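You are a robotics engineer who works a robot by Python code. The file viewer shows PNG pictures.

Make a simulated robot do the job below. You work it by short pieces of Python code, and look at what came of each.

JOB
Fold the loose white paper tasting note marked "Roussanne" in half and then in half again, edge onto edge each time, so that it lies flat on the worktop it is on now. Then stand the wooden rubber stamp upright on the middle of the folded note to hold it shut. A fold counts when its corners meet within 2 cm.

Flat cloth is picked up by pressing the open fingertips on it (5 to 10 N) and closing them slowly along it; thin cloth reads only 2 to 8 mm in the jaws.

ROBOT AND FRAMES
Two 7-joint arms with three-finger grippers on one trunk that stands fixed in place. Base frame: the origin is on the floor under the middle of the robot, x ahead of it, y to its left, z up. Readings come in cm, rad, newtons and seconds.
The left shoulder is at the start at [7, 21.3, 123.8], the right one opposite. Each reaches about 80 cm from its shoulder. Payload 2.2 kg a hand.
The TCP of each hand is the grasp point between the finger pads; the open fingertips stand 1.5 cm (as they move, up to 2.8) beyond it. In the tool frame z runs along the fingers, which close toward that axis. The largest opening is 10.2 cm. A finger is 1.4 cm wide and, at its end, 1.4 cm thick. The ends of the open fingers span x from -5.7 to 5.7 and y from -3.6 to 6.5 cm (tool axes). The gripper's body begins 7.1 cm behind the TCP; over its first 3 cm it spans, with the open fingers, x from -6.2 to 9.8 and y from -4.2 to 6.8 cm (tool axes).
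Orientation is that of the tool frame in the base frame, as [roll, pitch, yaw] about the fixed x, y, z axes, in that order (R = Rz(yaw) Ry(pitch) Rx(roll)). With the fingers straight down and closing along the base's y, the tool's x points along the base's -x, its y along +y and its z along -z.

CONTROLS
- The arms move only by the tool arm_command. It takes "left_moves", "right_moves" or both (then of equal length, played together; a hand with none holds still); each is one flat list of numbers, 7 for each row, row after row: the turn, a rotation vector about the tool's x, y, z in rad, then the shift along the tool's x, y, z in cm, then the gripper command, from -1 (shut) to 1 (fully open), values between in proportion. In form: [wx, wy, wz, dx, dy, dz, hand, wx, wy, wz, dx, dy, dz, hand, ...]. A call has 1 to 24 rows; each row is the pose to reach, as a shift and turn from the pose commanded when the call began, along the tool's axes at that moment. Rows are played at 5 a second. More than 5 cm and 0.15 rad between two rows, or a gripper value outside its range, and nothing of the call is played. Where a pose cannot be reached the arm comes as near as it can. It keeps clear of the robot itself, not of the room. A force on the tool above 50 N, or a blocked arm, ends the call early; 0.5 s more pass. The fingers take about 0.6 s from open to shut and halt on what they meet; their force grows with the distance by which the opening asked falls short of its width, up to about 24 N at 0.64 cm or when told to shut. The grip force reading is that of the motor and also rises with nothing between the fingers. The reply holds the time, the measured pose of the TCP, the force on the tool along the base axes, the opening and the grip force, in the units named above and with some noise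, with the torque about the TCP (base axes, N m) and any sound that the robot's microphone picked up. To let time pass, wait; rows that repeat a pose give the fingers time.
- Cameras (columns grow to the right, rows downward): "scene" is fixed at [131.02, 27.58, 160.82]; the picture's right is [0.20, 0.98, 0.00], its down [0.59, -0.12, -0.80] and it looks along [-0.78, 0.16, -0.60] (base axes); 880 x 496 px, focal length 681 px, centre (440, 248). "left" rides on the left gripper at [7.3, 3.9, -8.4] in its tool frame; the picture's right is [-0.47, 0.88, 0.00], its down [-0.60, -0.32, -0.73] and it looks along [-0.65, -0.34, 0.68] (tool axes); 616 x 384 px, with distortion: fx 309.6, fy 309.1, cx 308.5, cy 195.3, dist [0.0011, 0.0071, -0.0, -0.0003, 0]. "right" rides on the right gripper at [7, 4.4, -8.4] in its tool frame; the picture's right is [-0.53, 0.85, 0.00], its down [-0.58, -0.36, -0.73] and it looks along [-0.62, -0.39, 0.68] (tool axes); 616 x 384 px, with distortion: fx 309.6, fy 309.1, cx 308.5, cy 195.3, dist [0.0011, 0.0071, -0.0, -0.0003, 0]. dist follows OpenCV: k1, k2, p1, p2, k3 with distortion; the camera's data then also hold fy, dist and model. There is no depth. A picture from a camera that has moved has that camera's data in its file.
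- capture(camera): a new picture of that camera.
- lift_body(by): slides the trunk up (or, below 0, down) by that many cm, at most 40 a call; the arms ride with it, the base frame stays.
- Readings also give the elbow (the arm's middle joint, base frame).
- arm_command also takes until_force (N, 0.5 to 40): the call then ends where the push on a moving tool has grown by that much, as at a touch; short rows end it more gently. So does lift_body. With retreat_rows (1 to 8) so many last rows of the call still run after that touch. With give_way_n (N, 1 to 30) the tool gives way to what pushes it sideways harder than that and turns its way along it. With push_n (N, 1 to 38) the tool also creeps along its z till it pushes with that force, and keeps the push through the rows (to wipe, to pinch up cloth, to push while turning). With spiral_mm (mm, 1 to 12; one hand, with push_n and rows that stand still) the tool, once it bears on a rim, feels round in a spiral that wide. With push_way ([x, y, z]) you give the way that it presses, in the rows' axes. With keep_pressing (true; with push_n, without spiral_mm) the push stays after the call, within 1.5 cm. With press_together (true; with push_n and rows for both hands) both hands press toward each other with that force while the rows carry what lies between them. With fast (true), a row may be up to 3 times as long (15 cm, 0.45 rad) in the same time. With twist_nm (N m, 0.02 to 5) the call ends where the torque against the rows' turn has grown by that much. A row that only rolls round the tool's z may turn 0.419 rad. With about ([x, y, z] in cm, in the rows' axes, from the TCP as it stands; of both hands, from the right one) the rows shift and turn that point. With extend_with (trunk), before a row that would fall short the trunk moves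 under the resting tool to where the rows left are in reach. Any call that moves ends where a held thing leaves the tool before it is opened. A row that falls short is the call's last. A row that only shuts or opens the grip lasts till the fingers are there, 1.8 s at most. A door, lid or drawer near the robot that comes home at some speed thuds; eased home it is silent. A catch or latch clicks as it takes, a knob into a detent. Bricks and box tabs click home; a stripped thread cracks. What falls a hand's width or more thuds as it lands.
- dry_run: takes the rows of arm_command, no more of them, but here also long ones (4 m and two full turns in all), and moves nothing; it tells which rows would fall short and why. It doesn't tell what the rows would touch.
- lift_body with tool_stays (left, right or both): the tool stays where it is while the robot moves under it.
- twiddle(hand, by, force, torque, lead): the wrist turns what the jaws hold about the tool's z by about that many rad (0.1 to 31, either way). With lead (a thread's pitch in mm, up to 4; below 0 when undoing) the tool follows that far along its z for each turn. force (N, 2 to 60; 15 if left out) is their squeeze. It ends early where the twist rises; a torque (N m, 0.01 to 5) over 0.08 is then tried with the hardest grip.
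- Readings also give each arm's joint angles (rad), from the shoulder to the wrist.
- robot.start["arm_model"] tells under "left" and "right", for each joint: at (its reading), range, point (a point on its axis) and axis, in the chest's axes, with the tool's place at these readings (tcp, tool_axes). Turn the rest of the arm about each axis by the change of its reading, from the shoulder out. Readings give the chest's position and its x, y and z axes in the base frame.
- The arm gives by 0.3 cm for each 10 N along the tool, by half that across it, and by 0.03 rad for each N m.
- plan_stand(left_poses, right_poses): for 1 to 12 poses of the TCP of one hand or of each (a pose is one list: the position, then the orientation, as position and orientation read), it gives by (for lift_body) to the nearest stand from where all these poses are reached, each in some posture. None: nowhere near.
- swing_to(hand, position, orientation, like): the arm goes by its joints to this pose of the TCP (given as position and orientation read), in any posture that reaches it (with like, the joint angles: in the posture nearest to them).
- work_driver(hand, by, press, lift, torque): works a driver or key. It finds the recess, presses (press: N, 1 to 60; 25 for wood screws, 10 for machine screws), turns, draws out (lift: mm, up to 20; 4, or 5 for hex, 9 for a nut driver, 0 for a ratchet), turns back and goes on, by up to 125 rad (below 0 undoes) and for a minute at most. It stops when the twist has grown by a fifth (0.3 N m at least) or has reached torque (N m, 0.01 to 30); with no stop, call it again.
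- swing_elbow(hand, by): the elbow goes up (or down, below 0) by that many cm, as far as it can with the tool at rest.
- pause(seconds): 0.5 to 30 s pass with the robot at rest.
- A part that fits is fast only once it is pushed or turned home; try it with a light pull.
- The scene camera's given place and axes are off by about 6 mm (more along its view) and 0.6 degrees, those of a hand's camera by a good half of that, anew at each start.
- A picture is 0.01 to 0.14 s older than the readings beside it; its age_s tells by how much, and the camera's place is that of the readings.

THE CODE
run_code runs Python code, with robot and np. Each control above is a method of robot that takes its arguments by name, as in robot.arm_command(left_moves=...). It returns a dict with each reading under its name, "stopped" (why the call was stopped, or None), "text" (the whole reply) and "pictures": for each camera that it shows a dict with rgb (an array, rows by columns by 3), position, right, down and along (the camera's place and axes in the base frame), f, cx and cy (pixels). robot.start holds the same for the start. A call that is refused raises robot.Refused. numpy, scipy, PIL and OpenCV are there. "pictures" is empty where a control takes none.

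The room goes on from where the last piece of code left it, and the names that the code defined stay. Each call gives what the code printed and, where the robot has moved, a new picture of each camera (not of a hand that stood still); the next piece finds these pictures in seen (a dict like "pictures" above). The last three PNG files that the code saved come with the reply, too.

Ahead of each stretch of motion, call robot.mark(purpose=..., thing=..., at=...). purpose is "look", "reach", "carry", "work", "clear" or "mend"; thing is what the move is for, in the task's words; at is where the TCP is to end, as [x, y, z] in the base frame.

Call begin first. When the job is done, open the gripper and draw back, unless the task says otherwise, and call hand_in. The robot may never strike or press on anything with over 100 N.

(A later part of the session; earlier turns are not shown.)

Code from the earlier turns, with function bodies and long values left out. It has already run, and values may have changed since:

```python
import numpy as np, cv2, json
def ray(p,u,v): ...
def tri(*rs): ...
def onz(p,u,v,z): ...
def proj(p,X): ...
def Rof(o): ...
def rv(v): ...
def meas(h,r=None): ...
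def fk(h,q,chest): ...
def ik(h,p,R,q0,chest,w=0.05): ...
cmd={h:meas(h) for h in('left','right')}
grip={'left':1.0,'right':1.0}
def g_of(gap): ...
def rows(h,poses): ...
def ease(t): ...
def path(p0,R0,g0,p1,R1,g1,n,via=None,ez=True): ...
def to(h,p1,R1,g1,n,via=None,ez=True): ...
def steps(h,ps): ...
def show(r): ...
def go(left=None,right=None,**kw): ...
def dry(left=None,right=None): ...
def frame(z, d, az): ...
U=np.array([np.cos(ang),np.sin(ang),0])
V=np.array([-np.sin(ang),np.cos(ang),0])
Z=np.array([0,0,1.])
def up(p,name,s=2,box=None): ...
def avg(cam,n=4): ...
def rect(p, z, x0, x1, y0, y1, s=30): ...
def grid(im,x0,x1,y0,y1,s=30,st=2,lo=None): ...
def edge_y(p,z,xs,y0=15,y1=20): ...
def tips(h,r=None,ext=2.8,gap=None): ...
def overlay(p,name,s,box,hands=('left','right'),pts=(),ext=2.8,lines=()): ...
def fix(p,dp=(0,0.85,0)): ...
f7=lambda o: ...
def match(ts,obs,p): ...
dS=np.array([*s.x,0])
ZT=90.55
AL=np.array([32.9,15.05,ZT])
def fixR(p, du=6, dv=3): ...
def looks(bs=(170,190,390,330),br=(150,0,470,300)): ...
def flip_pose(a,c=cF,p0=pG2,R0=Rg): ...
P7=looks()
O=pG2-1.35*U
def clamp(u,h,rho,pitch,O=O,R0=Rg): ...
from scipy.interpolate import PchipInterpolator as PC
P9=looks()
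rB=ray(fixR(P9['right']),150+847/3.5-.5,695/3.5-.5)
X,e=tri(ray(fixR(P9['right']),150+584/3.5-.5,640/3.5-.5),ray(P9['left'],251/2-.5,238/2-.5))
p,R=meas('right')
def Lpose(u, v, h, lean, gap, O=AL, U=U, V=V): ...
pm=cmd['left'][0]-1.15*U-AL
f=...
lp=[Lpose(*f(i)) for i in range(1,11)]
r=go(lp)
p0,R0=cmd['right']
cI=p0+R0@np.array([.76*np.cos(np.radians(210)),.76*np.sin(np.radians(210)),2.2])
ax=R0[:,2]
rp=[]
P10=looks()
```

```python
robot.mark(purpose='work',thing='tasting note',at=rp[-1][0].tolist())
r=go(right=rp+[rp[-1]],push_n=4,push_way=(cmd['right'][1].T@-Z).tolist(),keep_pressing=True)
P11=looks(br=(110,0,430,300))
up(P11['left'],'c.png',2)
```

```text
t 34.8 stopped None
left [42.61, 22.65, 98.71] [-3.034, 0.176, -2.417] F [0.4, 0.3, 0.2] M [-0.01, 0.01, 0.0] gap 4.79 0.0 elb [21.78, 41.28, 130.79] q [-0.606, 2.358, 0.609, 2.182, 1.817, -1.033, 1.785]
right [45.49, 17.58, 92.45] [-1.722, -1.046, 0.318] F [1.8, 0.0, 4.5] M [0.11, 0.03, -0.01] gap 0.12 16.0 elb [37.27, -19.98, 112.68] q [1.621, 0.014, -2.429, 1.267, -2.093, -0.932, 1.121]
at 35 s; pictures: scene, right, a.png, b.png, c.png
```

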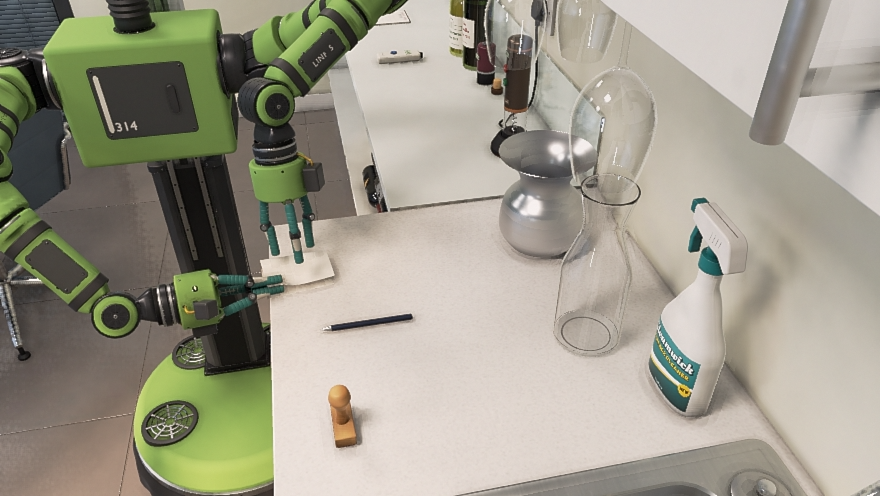

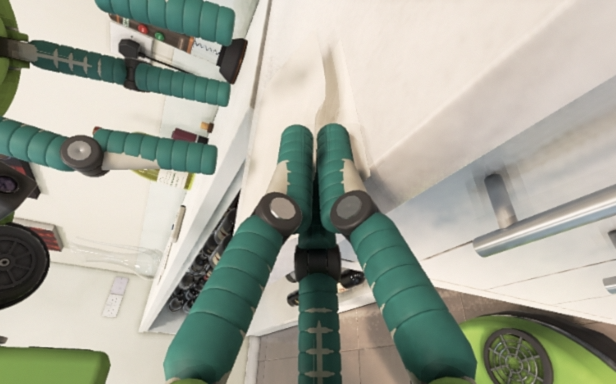

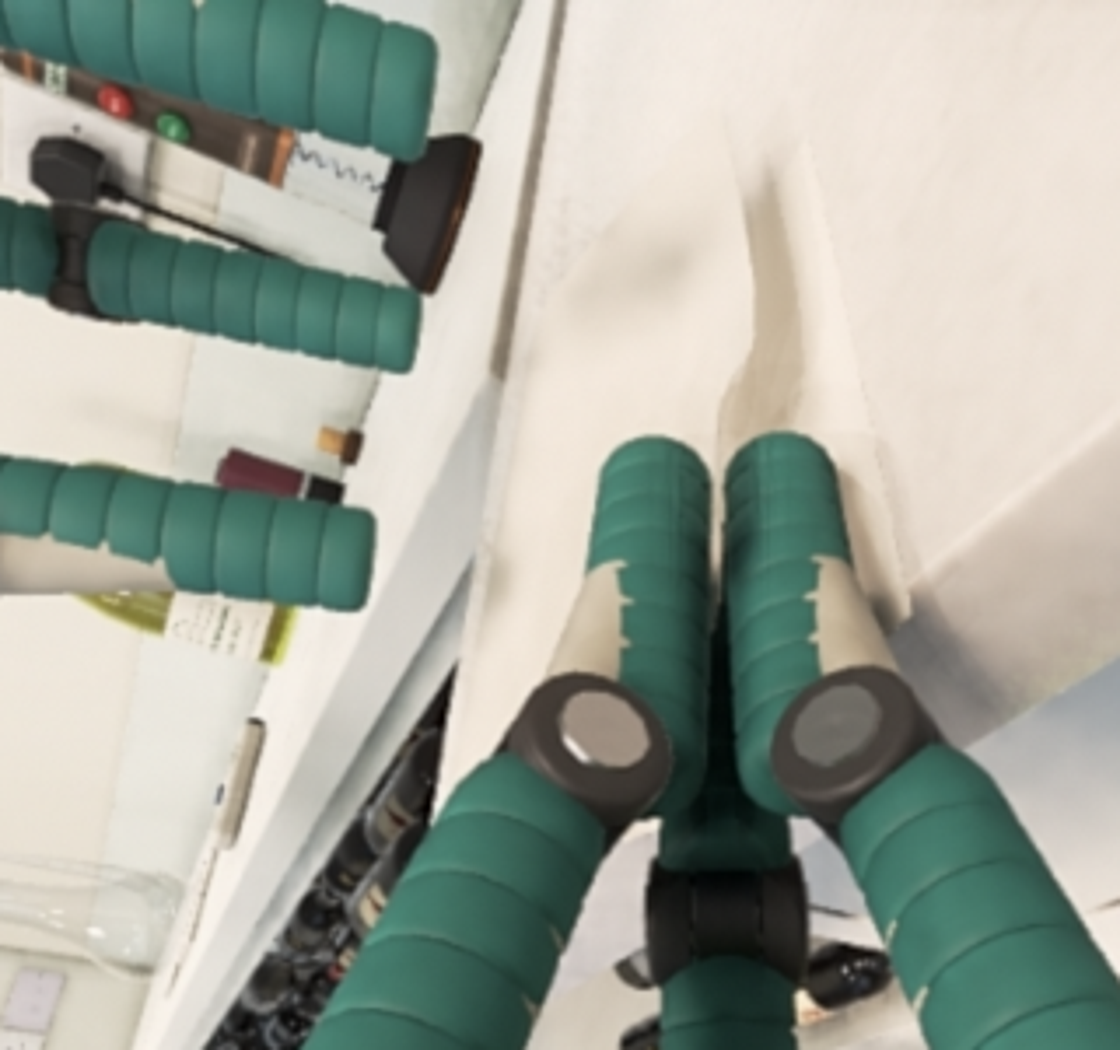

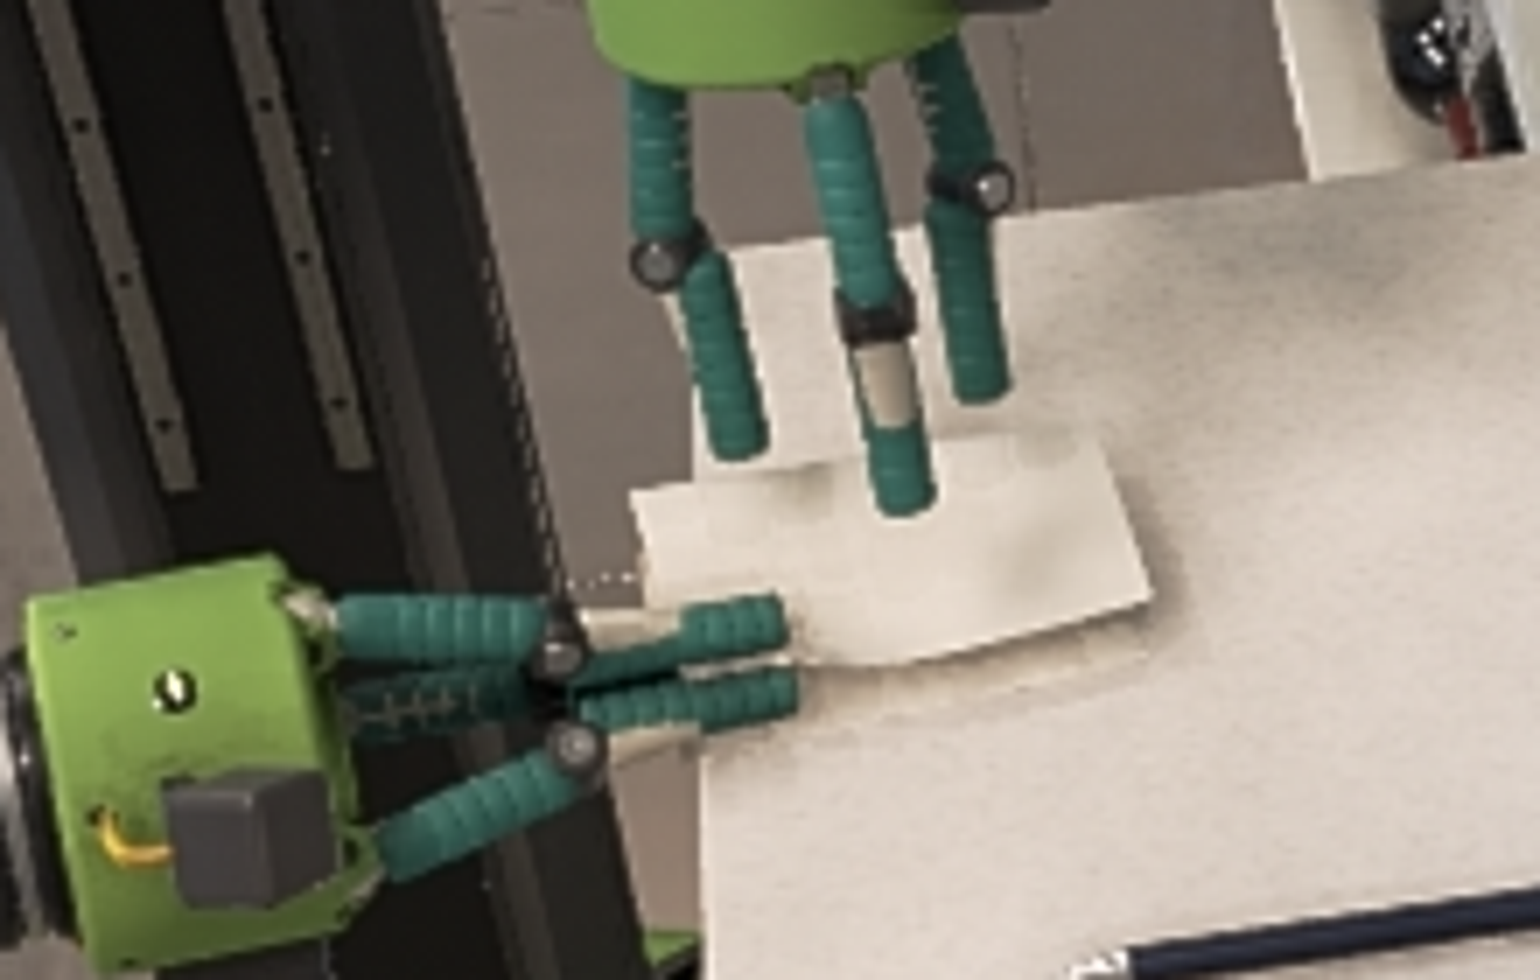

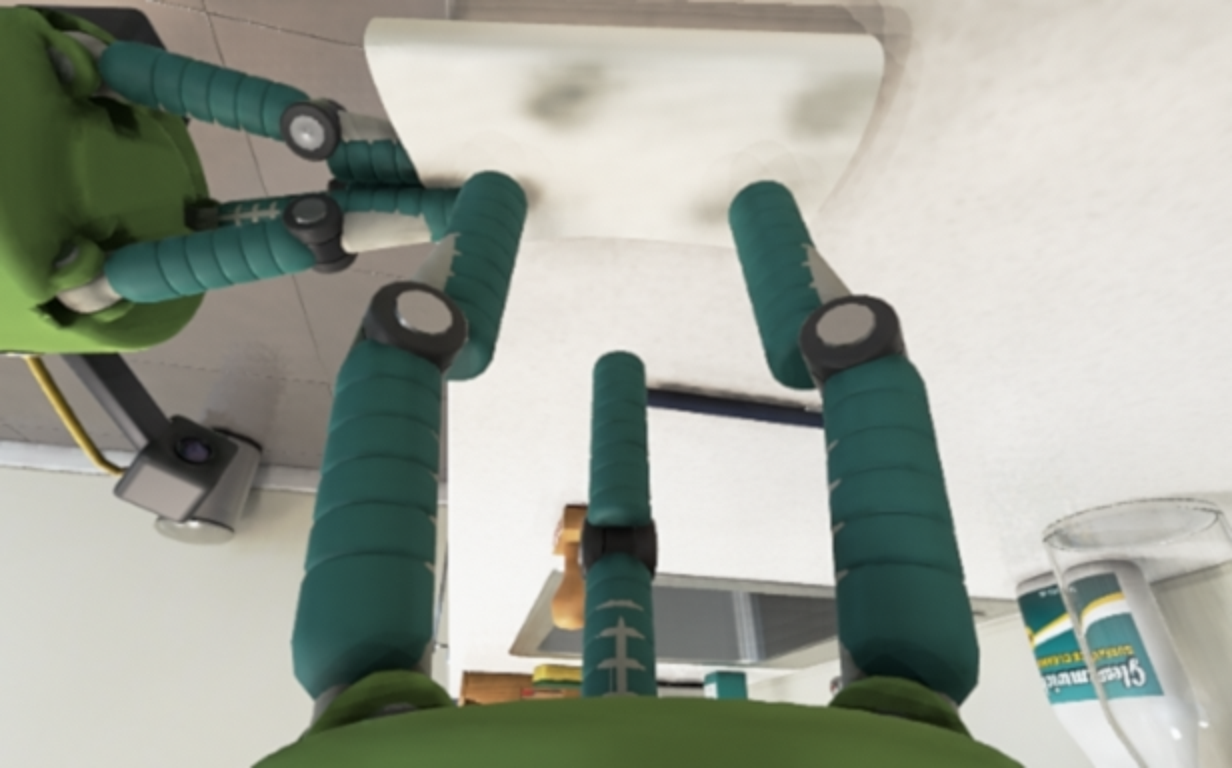

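```python
def uvh(X,O=AL):return np.array([(X-O)@U,(X-O)@V,X[2]-ZT])
Sx=fix(P11['scene'],dS);Rx=fixR(P11['right']);Lx=P11['left']
sp=lambda u,v:(170+u/7-.5,190+v/7-.5)
rq=lambda u,v,x0=110:(x0+u/3.5-.5,v/3.5-.5)
for k,a,b in(("A'",(1152,598),(725,113)),("B'",(1148,655),(806,138))):
    X,e=tri(ray(Sx,*sp(*a)),ray(Rx,*rq(*b)));print(k,uvh(X),e)
print('B',uvh(onz(Rx,*rq(912,615),ZT)),"B'",uvh(onz(Rx,*rq(806,138),ZT)),uvh(onz(Sx,*sp(1148,655),ZT)))
# tangents to the loop, in the plane v=5
for nm,p,px in(('scene',Sx,sp(860,460)),('left',Lx,(620/2,26/2))):
    o,d=ray(p,*px)
    for h in(0.5,1.5,2.5,3.5):print(nm,uvh(o+d*(ZT+h-o[2])/d[2]))
o,d=ray(Rx,*rq(495,450))
for u in(8,9,10,11):print('right',uvh(o+d*(u-(o-AL)@U)/(d@U)))
print(uvh(meas('right')[0]))
```

```text
A' [14.63 10.69  1.59] [np.float64(0.02387252247644964), np.float64(0.02387252247645286)]
B' [14.98 10.37  0.28] [np.float64(0.032393451786404806), np.float64(0.03239345178637508)]
B [14.09  0.28  0.  ] B' [14.7  11.29  0.  ] [14.69 10.43  0.  ]
scene [5.62 5.85 0.5 ]
scene [6.96 5.68 1.5 ]
scene [8.29 5.52 2.5 ]
scene [9.62 5.36 3.5 ]
left [8.92 5.36 0.5 ]
left [8.38 5.35 1.5 ]
left [7.84 5.33 2.5 ]
left [7.31 5.32 3.5 ]
right [8.   8.95 3.04]
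right [9.   7.56 3.32]
right [10.    6.18  3.6 ]
right [11.    4.8   3.89]
[12.84  0.13  1.9 ]
at 35 s; pictures: none, as the robot has not moved
```

```python
f=PC([0,3,6,9],[[10.0,5.7,4.8,12,5.0],[9.5,5.7,2.7,12,5.0],[8.9,5.7,1.3,12,5.0],[8.4,5.7,0.55,12,5.0]])
lp=[Lpose(*f(i)) for i in range(1,10)]
robot.mark(purpose='work',thing='tasting note',at=lp[-1][0].tolist())
r=go(lp,until_force=8)
P12=looks(br=(110,0,430,300))
up(P12['left'],'c.png',2)
```

```text
t 37.3 stopped None
left [41.22, 22.23, 94.52] [-3.032, 0.178, -2.417] F [0.9, -0.5, 1.1] M [-0.02, -0.01, 0.01] gap 4.79 0.1 elb [23.42, 42.29, 128.63] q [-0.721, 2.323, 0.618, 2.265, 1.63, -0.998, 1.936]
right [45.44, 17.63, 92.49] [-1.722, -1.041, 0.321] F [-1.4, -0.1, 4.4] M [0.12, -0.01, 0.02] gap 0.12 16.7 elb [37.18, -19.76, 112.86] q [1.618, 0.012, -2.431, 1.264, -2.093, -0.934, 1.122]
at 37 s; pictures: scene, left, a.png, b.png, c.png
```

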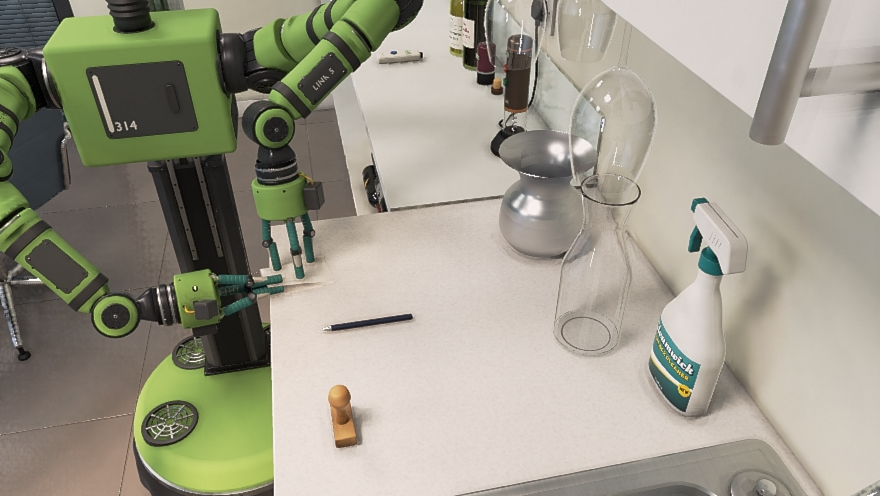

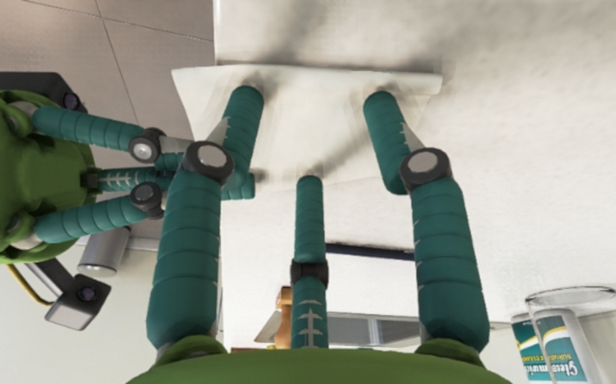

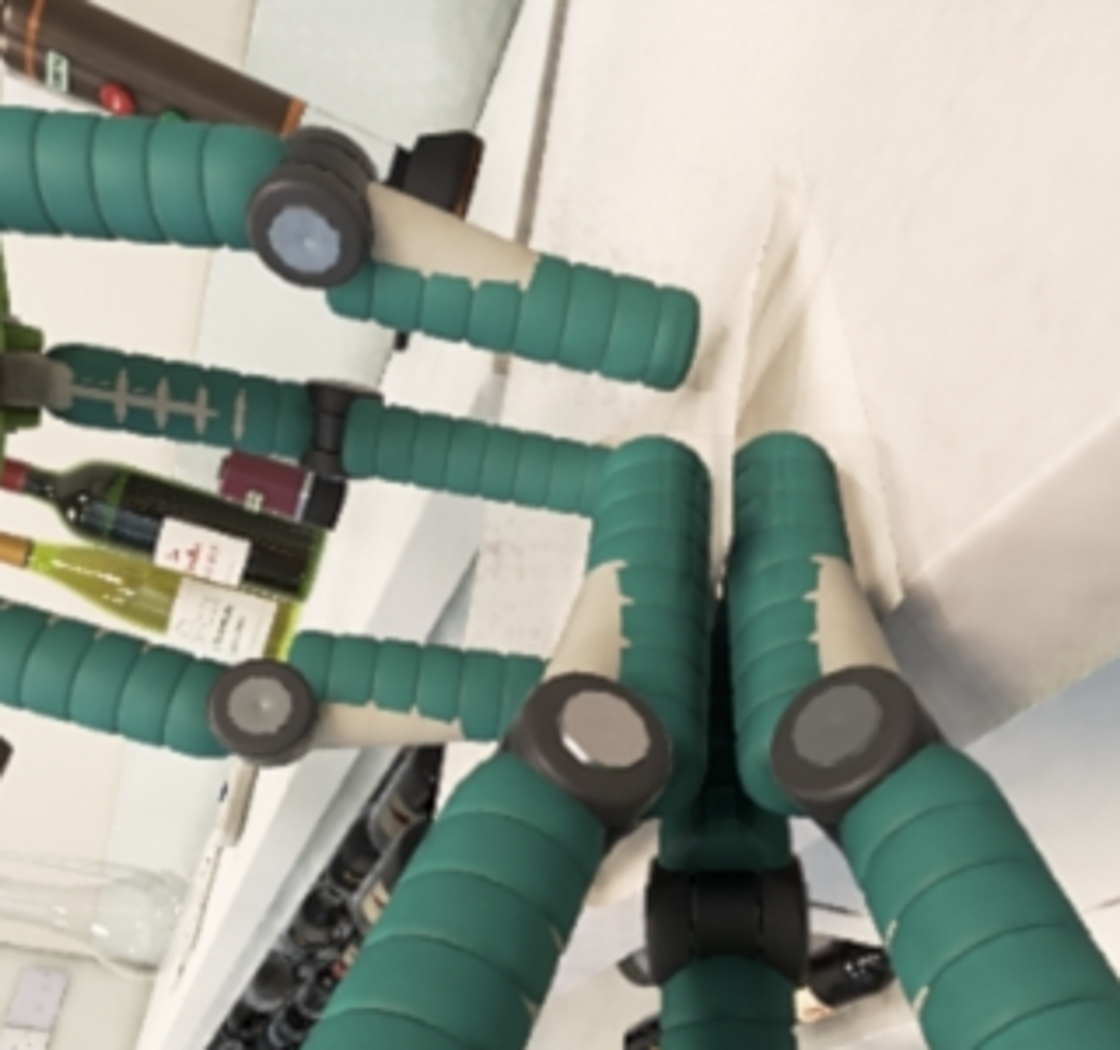

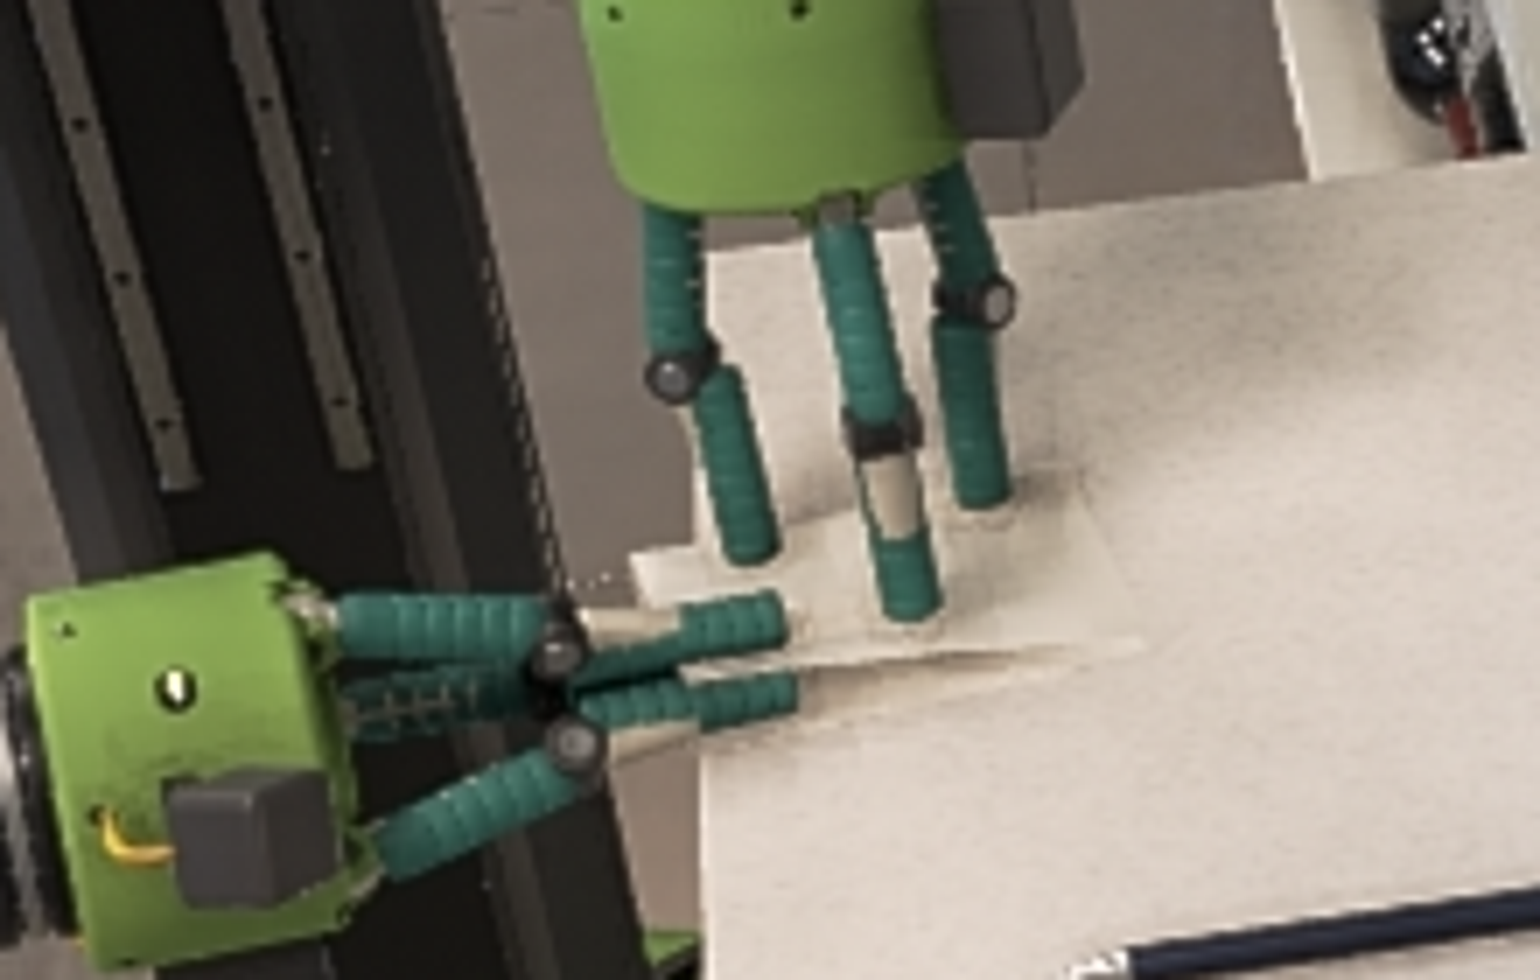

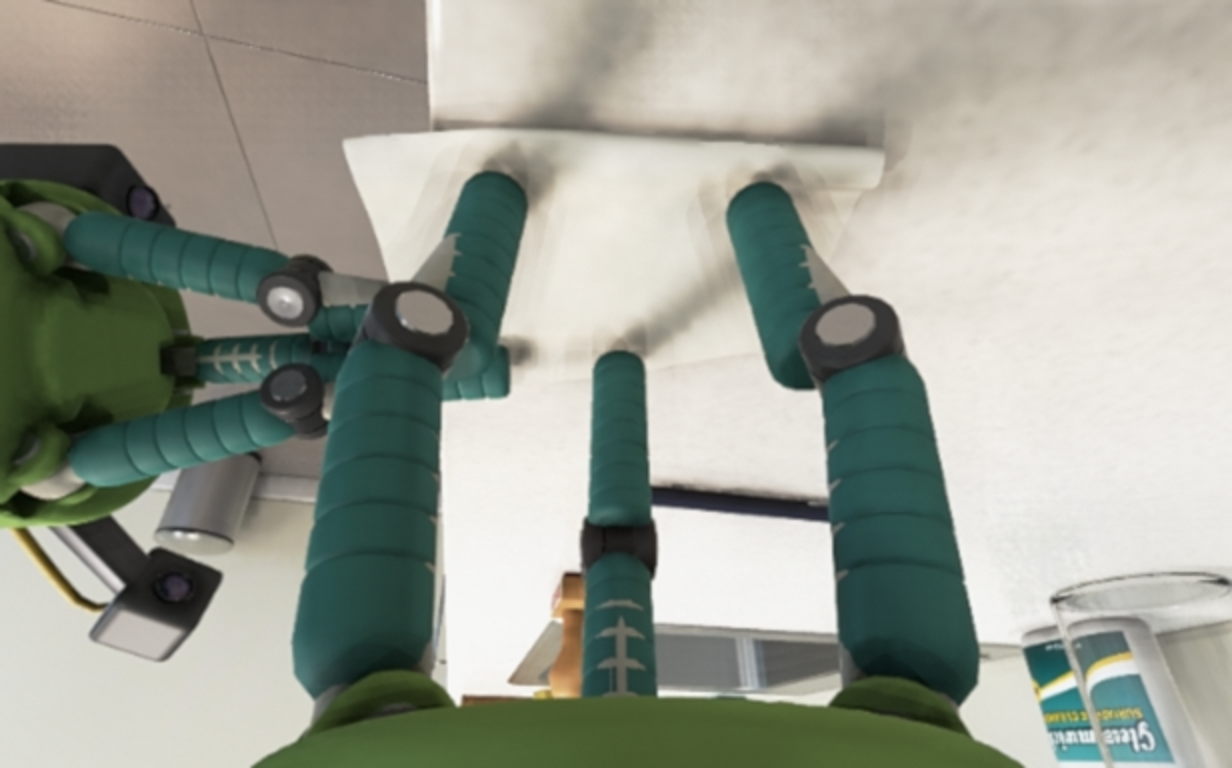

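```python
for px in((350,142),(500,129),(620,133),(760,141),(882,150)):print(uvh(onz(P12['left'],px[0]/2,px[1]/2,ZT+0.4)))
print([uvh(t) for t in tips('left',gap=5)])
p,R=cmd['left']
robot.mark(purpose='work',thing='tasting note',at=(p-0.4*Z).tolist())
r=go([(p,R,grip['left'])]*6,push_n=14,push_way=(R.T@-Z).tolist())
print([uvh(t) for t in tips('left',gap=5)])
P13=looks(br=(110,0,430,300))
up(P13['left'],'c.png',2)
```

```text
[7.61 0.3  0.4 ]
[7.17 3.21 0.4 ]
[7.14 5.45 0.4 ]
[7.18 8.1  0.4 ]
[ 7.26 10.46  0.4 ]
[array([8.53, 8.25, 0.89]), array([13.23,  5.49,  1.89]), array([8.54, 2.71, 0.91])]
t 38.7 stopped None
left [41.14, 22.37, 94.11] [-3.032, 0.178, -2.417] F [1.7, 0.6, 14.8] M [0.02, 0.16, -0.02] gap 4.77 0.6 elb [23.37, 42.15, 128.23] q [-0.733, 2.328, 0.613, 2.262, 1.618, -0.988, 1.941]
right [45.36, 17.62, 92.33] [-1.719, -1.046, 0.318] F [0.5, 1.5, 5.0] M [0.16, 0.0, -0.01] gap 0.12 16.5 elb [37.16, -19.88, 112.88] q [1.616, 0.012, -2.431, 1.262, -2.093, -0.935, 1.121]
[array([8.47, 8.4 , 0.48]), array([13.18,  5.64,  1.48]), array([8.49, 2.86, 0.5 ])]
at 39 s; pictures: scene, left, a.png, b.png, c.png
```

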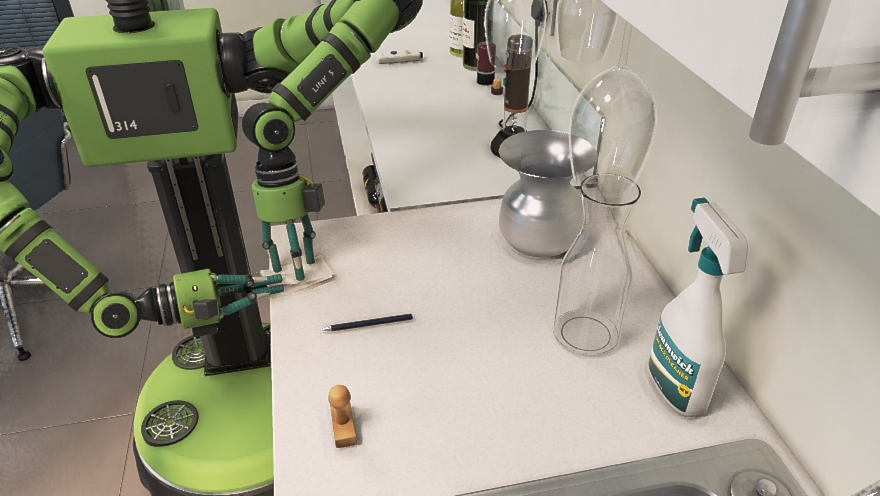

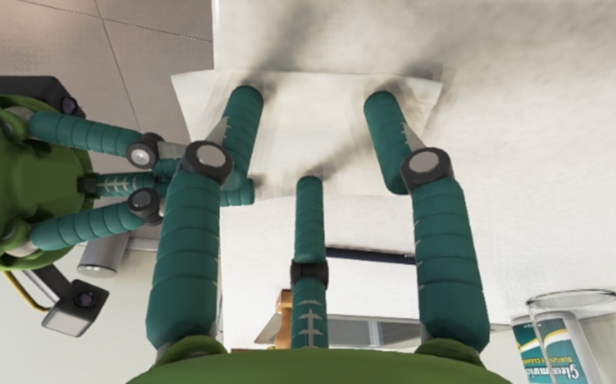

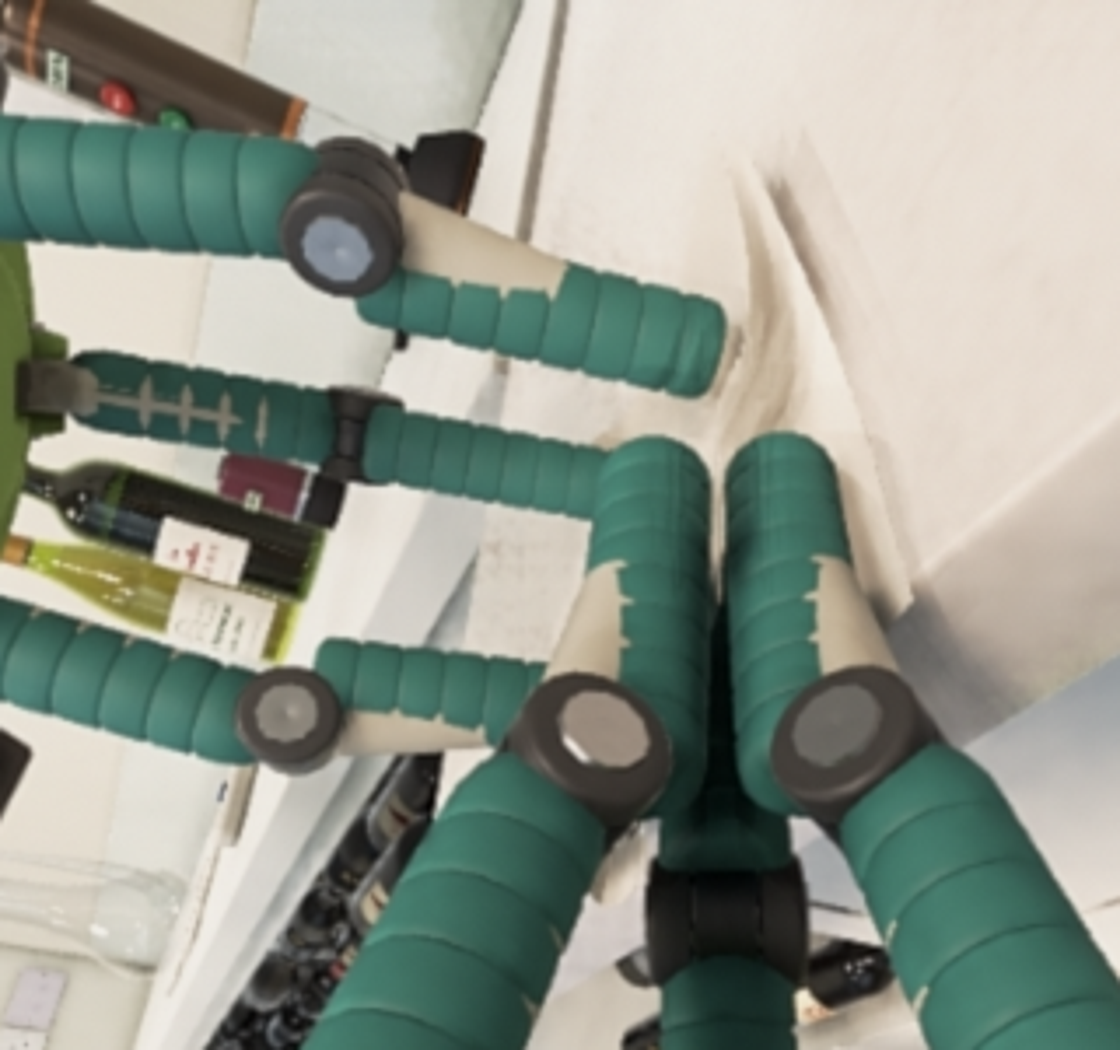

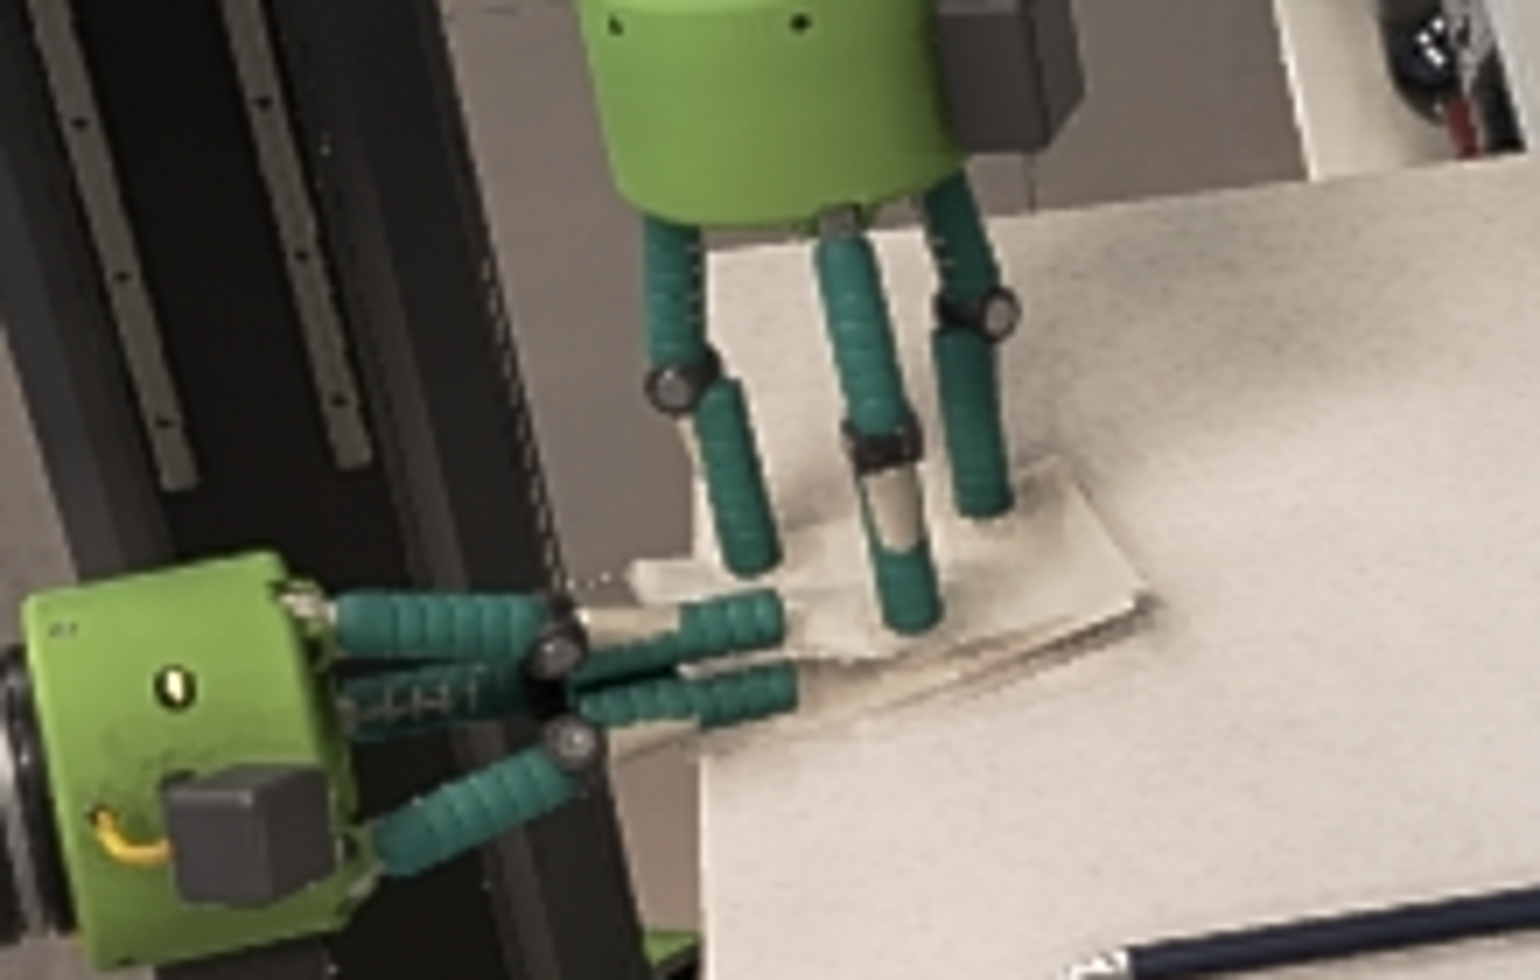

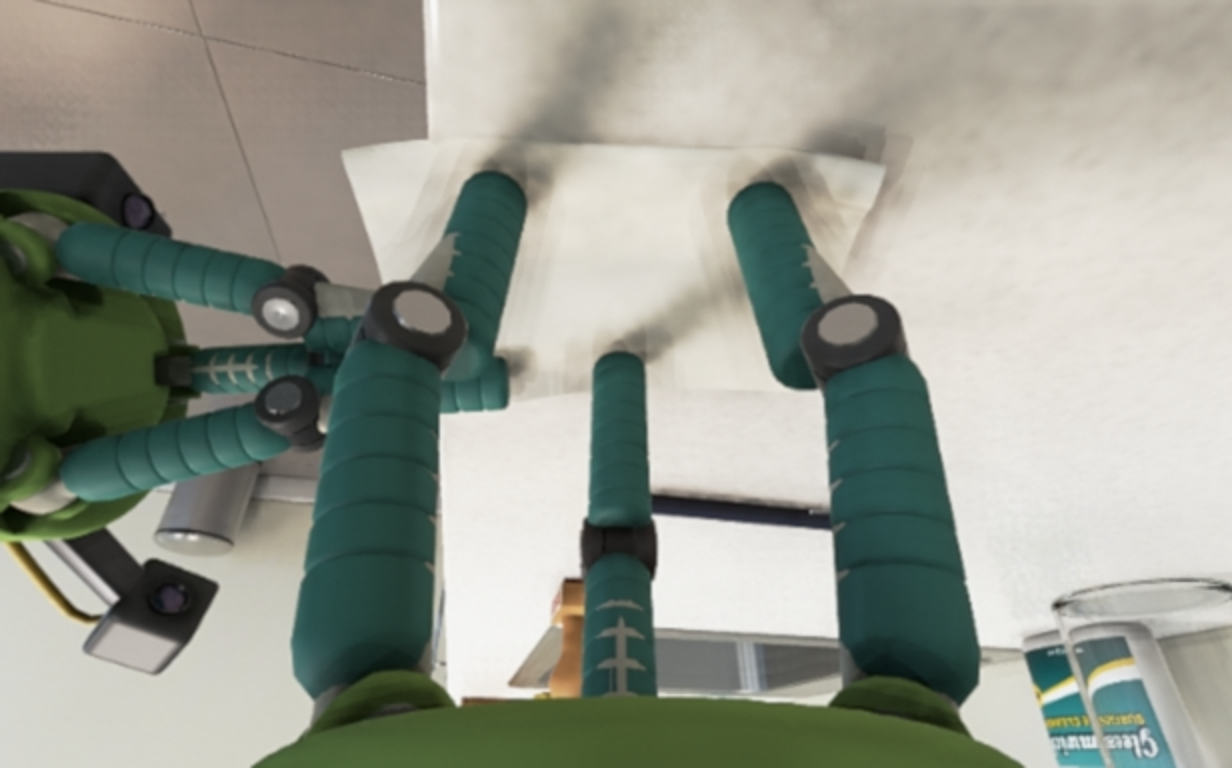

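```python
f=PC([0,2,5],[[8.45,5.65,0,12,5.0],[8.4,5.65,1.1,12,5.0],[7.75,5.65,1.5,12,2.2]])
lp=[Lpose(*f(i)) for i in range(1,6)]
robot.mark(purpose='work',thing='tasting note',at=lp[-1][0].tolist())
r=go(lp)
P14=looks(br=(110,0,430,300))
up(P14['left'],'c.png',2)
```

```text
t 40.6 stopped None
left [39.69, 22.08, 95.02] [-3.034, 0.176, -2.417] F [-1.1, -0.2, 0.1] M [0.0, 0.02, 0.01] gap 2.05 0.0 elb [22.34, 42.26, 128.85] q [-0.686, 2.313, 0.611, 2.32, 1.632, -1.009, 1.969]
right [45.39, 17.63, 92.32] [-1.719, -1.043, 0.316] F [-1.3, 0.5, 5.3] M [0.11, 0.03, 0.03] gap 0.12 16.3 elb [37.01, -19.79, 112.63] q [1.616, 0.014, -2.431, 1.264, -2.094, -0.937, 1.122]
at 41 s; pictures: scene, left, a.png, b.png, c.png
```

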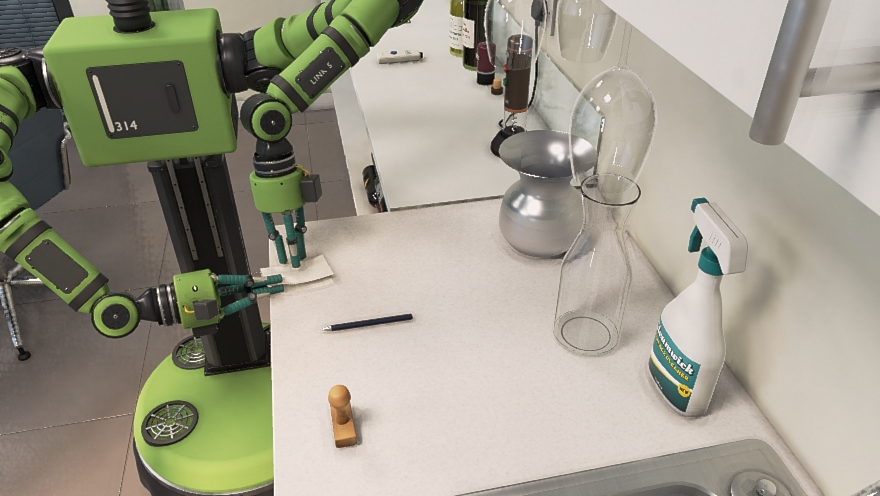

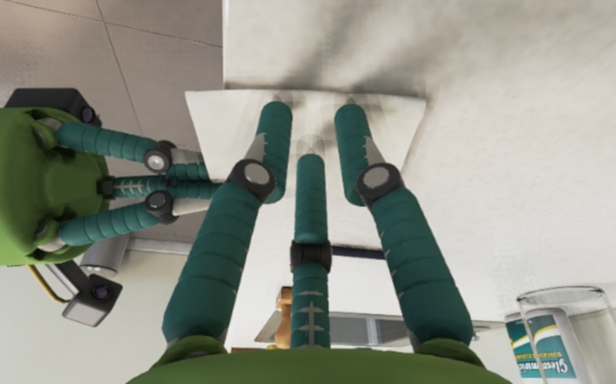

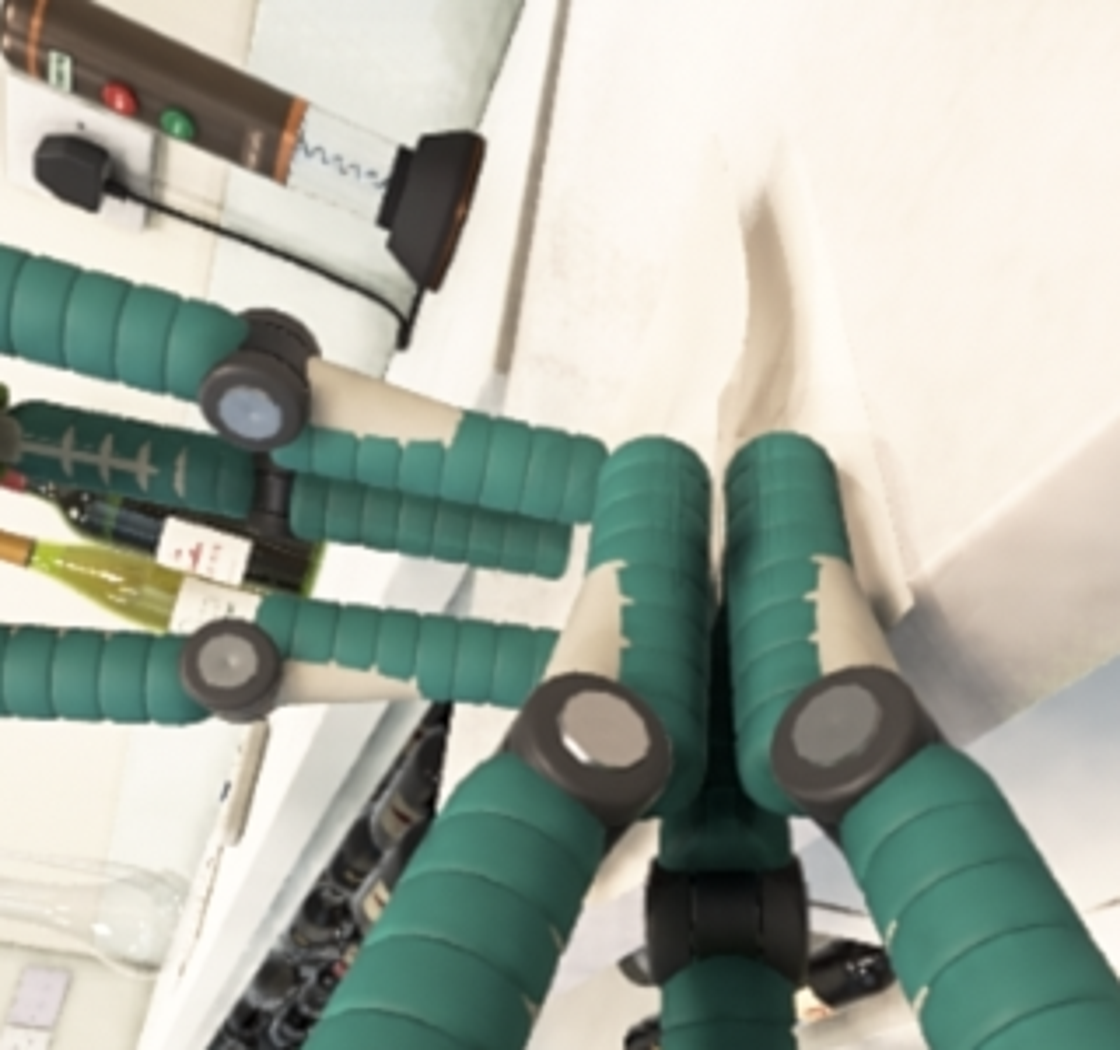

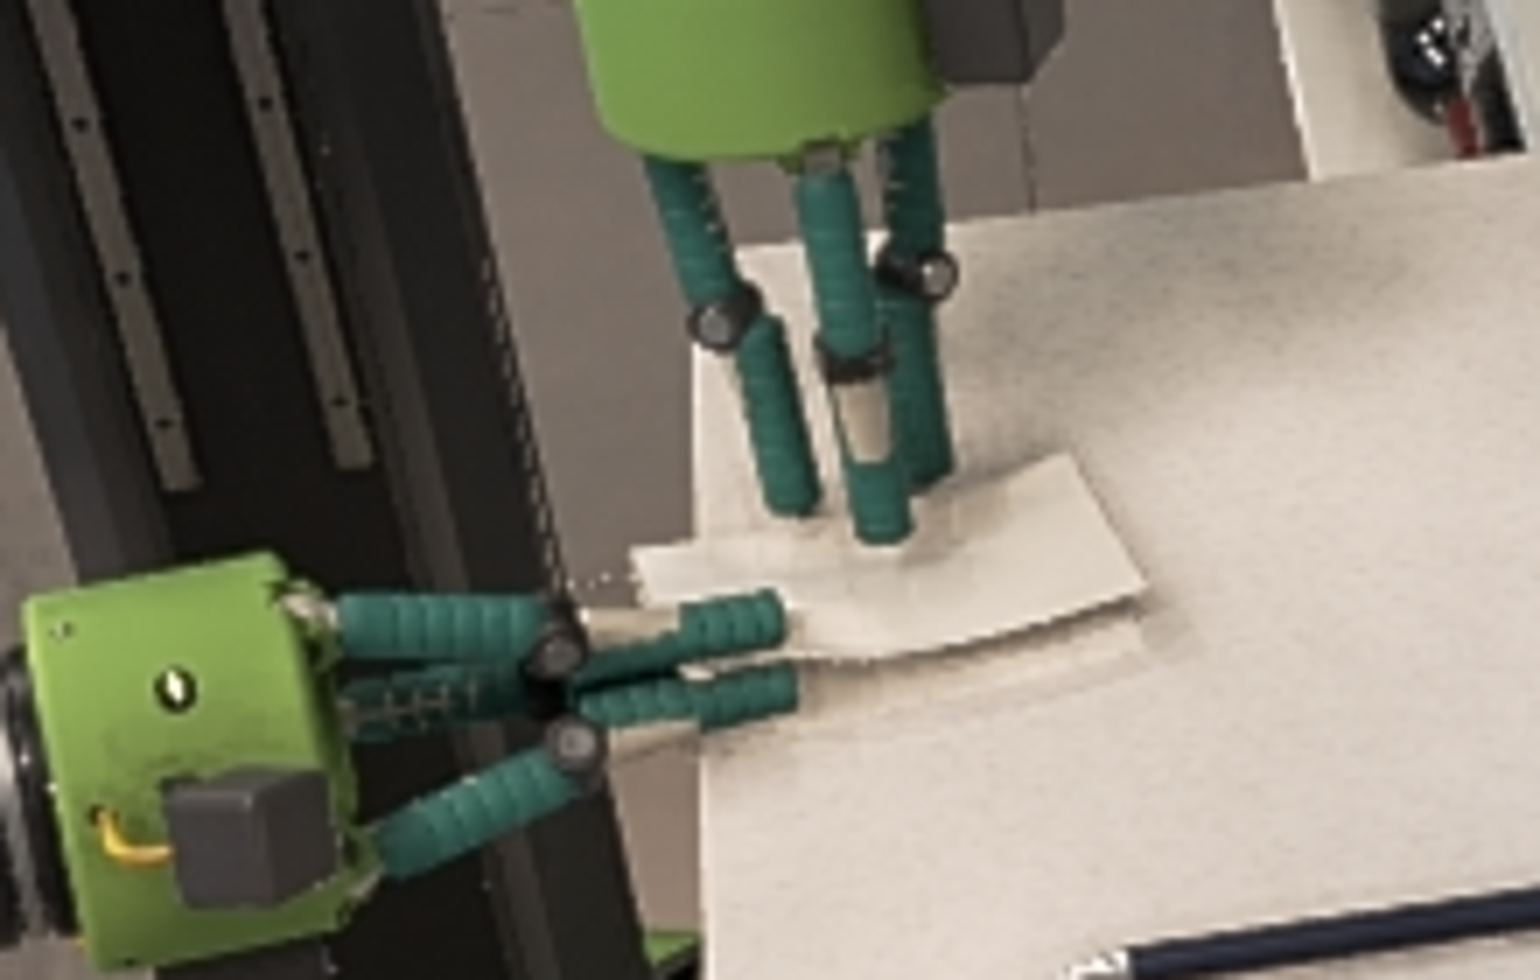

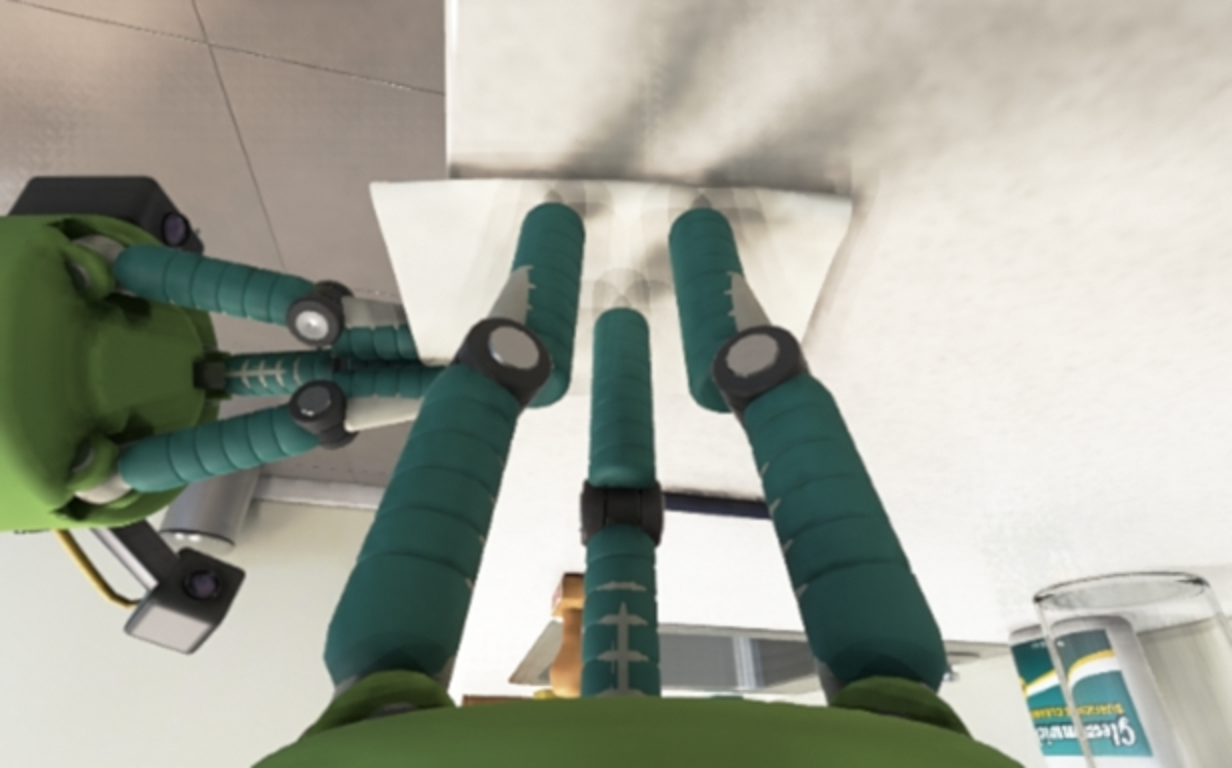

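```python
def press(h,pose,n=5,F=10,pre=(),**kw):
    ps=list(pre)+[pose]*n
    return go(**{h:ps},push_n=F,push_way=(cmd[h][1].T@-Z).tolist(),**kw)
ps=Lpose(7.75,5.65,0.5,12,2.2)
robot.mark(purpose='work',thing='tasting note',at=(ps[0]-0.5*Z).tolist())
r=press('left',ps,5,12)
print([uvh(t) for t in tips('left',gap=2.2)])
Q=avg('left',2);up(Q,'c.png',2)
f=PC([0,2,6],[[7.75,5.65,0,12,2.2],[7.75,5.7,1.3,12,2.6],[7.85,6.0,1.0,12,7.2]])
lp=[Lpose(*f(i)) for i in range(1,7)]
robot.mark(purpose='work',thing='tasting note',at=(lp[-1][0]-1.3*Z).tolist())
r=go(lp)
P15=looks(br=(110,0,430,300))
```

```text
t 42.0 stopped None
left [39.74, 21.98, 94.06] [-3.03, 0.178, -2.418] F [0.2, 0.8, 11.7] M [0.01, 0.08, 0.0] gap 1.99 0.2 elb [22.73, 42.09, 128.78] q [-0.71, 2.325, 0.6, 2.318, 1.595, -0.986, 1.991]
right [45.34, 17.59, 92.33] [-1.721, -1.045, 0.316] F [0.7, -1.4, 6.3] M [0.15, 0.04, 0.02] gap 0.12 15.7 elb [36.91, -19.5, 112.91] q [1.616, 0.014, -2.431, 1.264, -2.093, -0.935, 1.122]
[array([7.72, 7.07, 0.57]), array([10.36,  5.51,  1.15]), array([7.72, 3.95, 0.59])]
t 43.8 stopped None
left [40.9, 22.9, 94.7] [-3.03, 0.178, -2.418] F [0.5, 0.2, -0.1] M [-0.03, 0.03, 0.02] gap 7.0 0.1 elb [22.59, 42.74, 128.77] q [-0.696, 2.311, 0.597, 2.272, 1.635, -0.998, 1.92]
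right [45.38, 17.61, 92.33] [-1.718, -1.043, 0.319] F [-0.4, -0.3, 6.3] M [0.15, 0.02, 0.0] gap 0.12 15.8 elb [37.19, -19.92, 112.91] q [1.616, 0.014, -2.433, 1.264, -2.094, -0.937, 1.122]
at 44 s; pictures: scene, left, c.png, a.png, b.png
```

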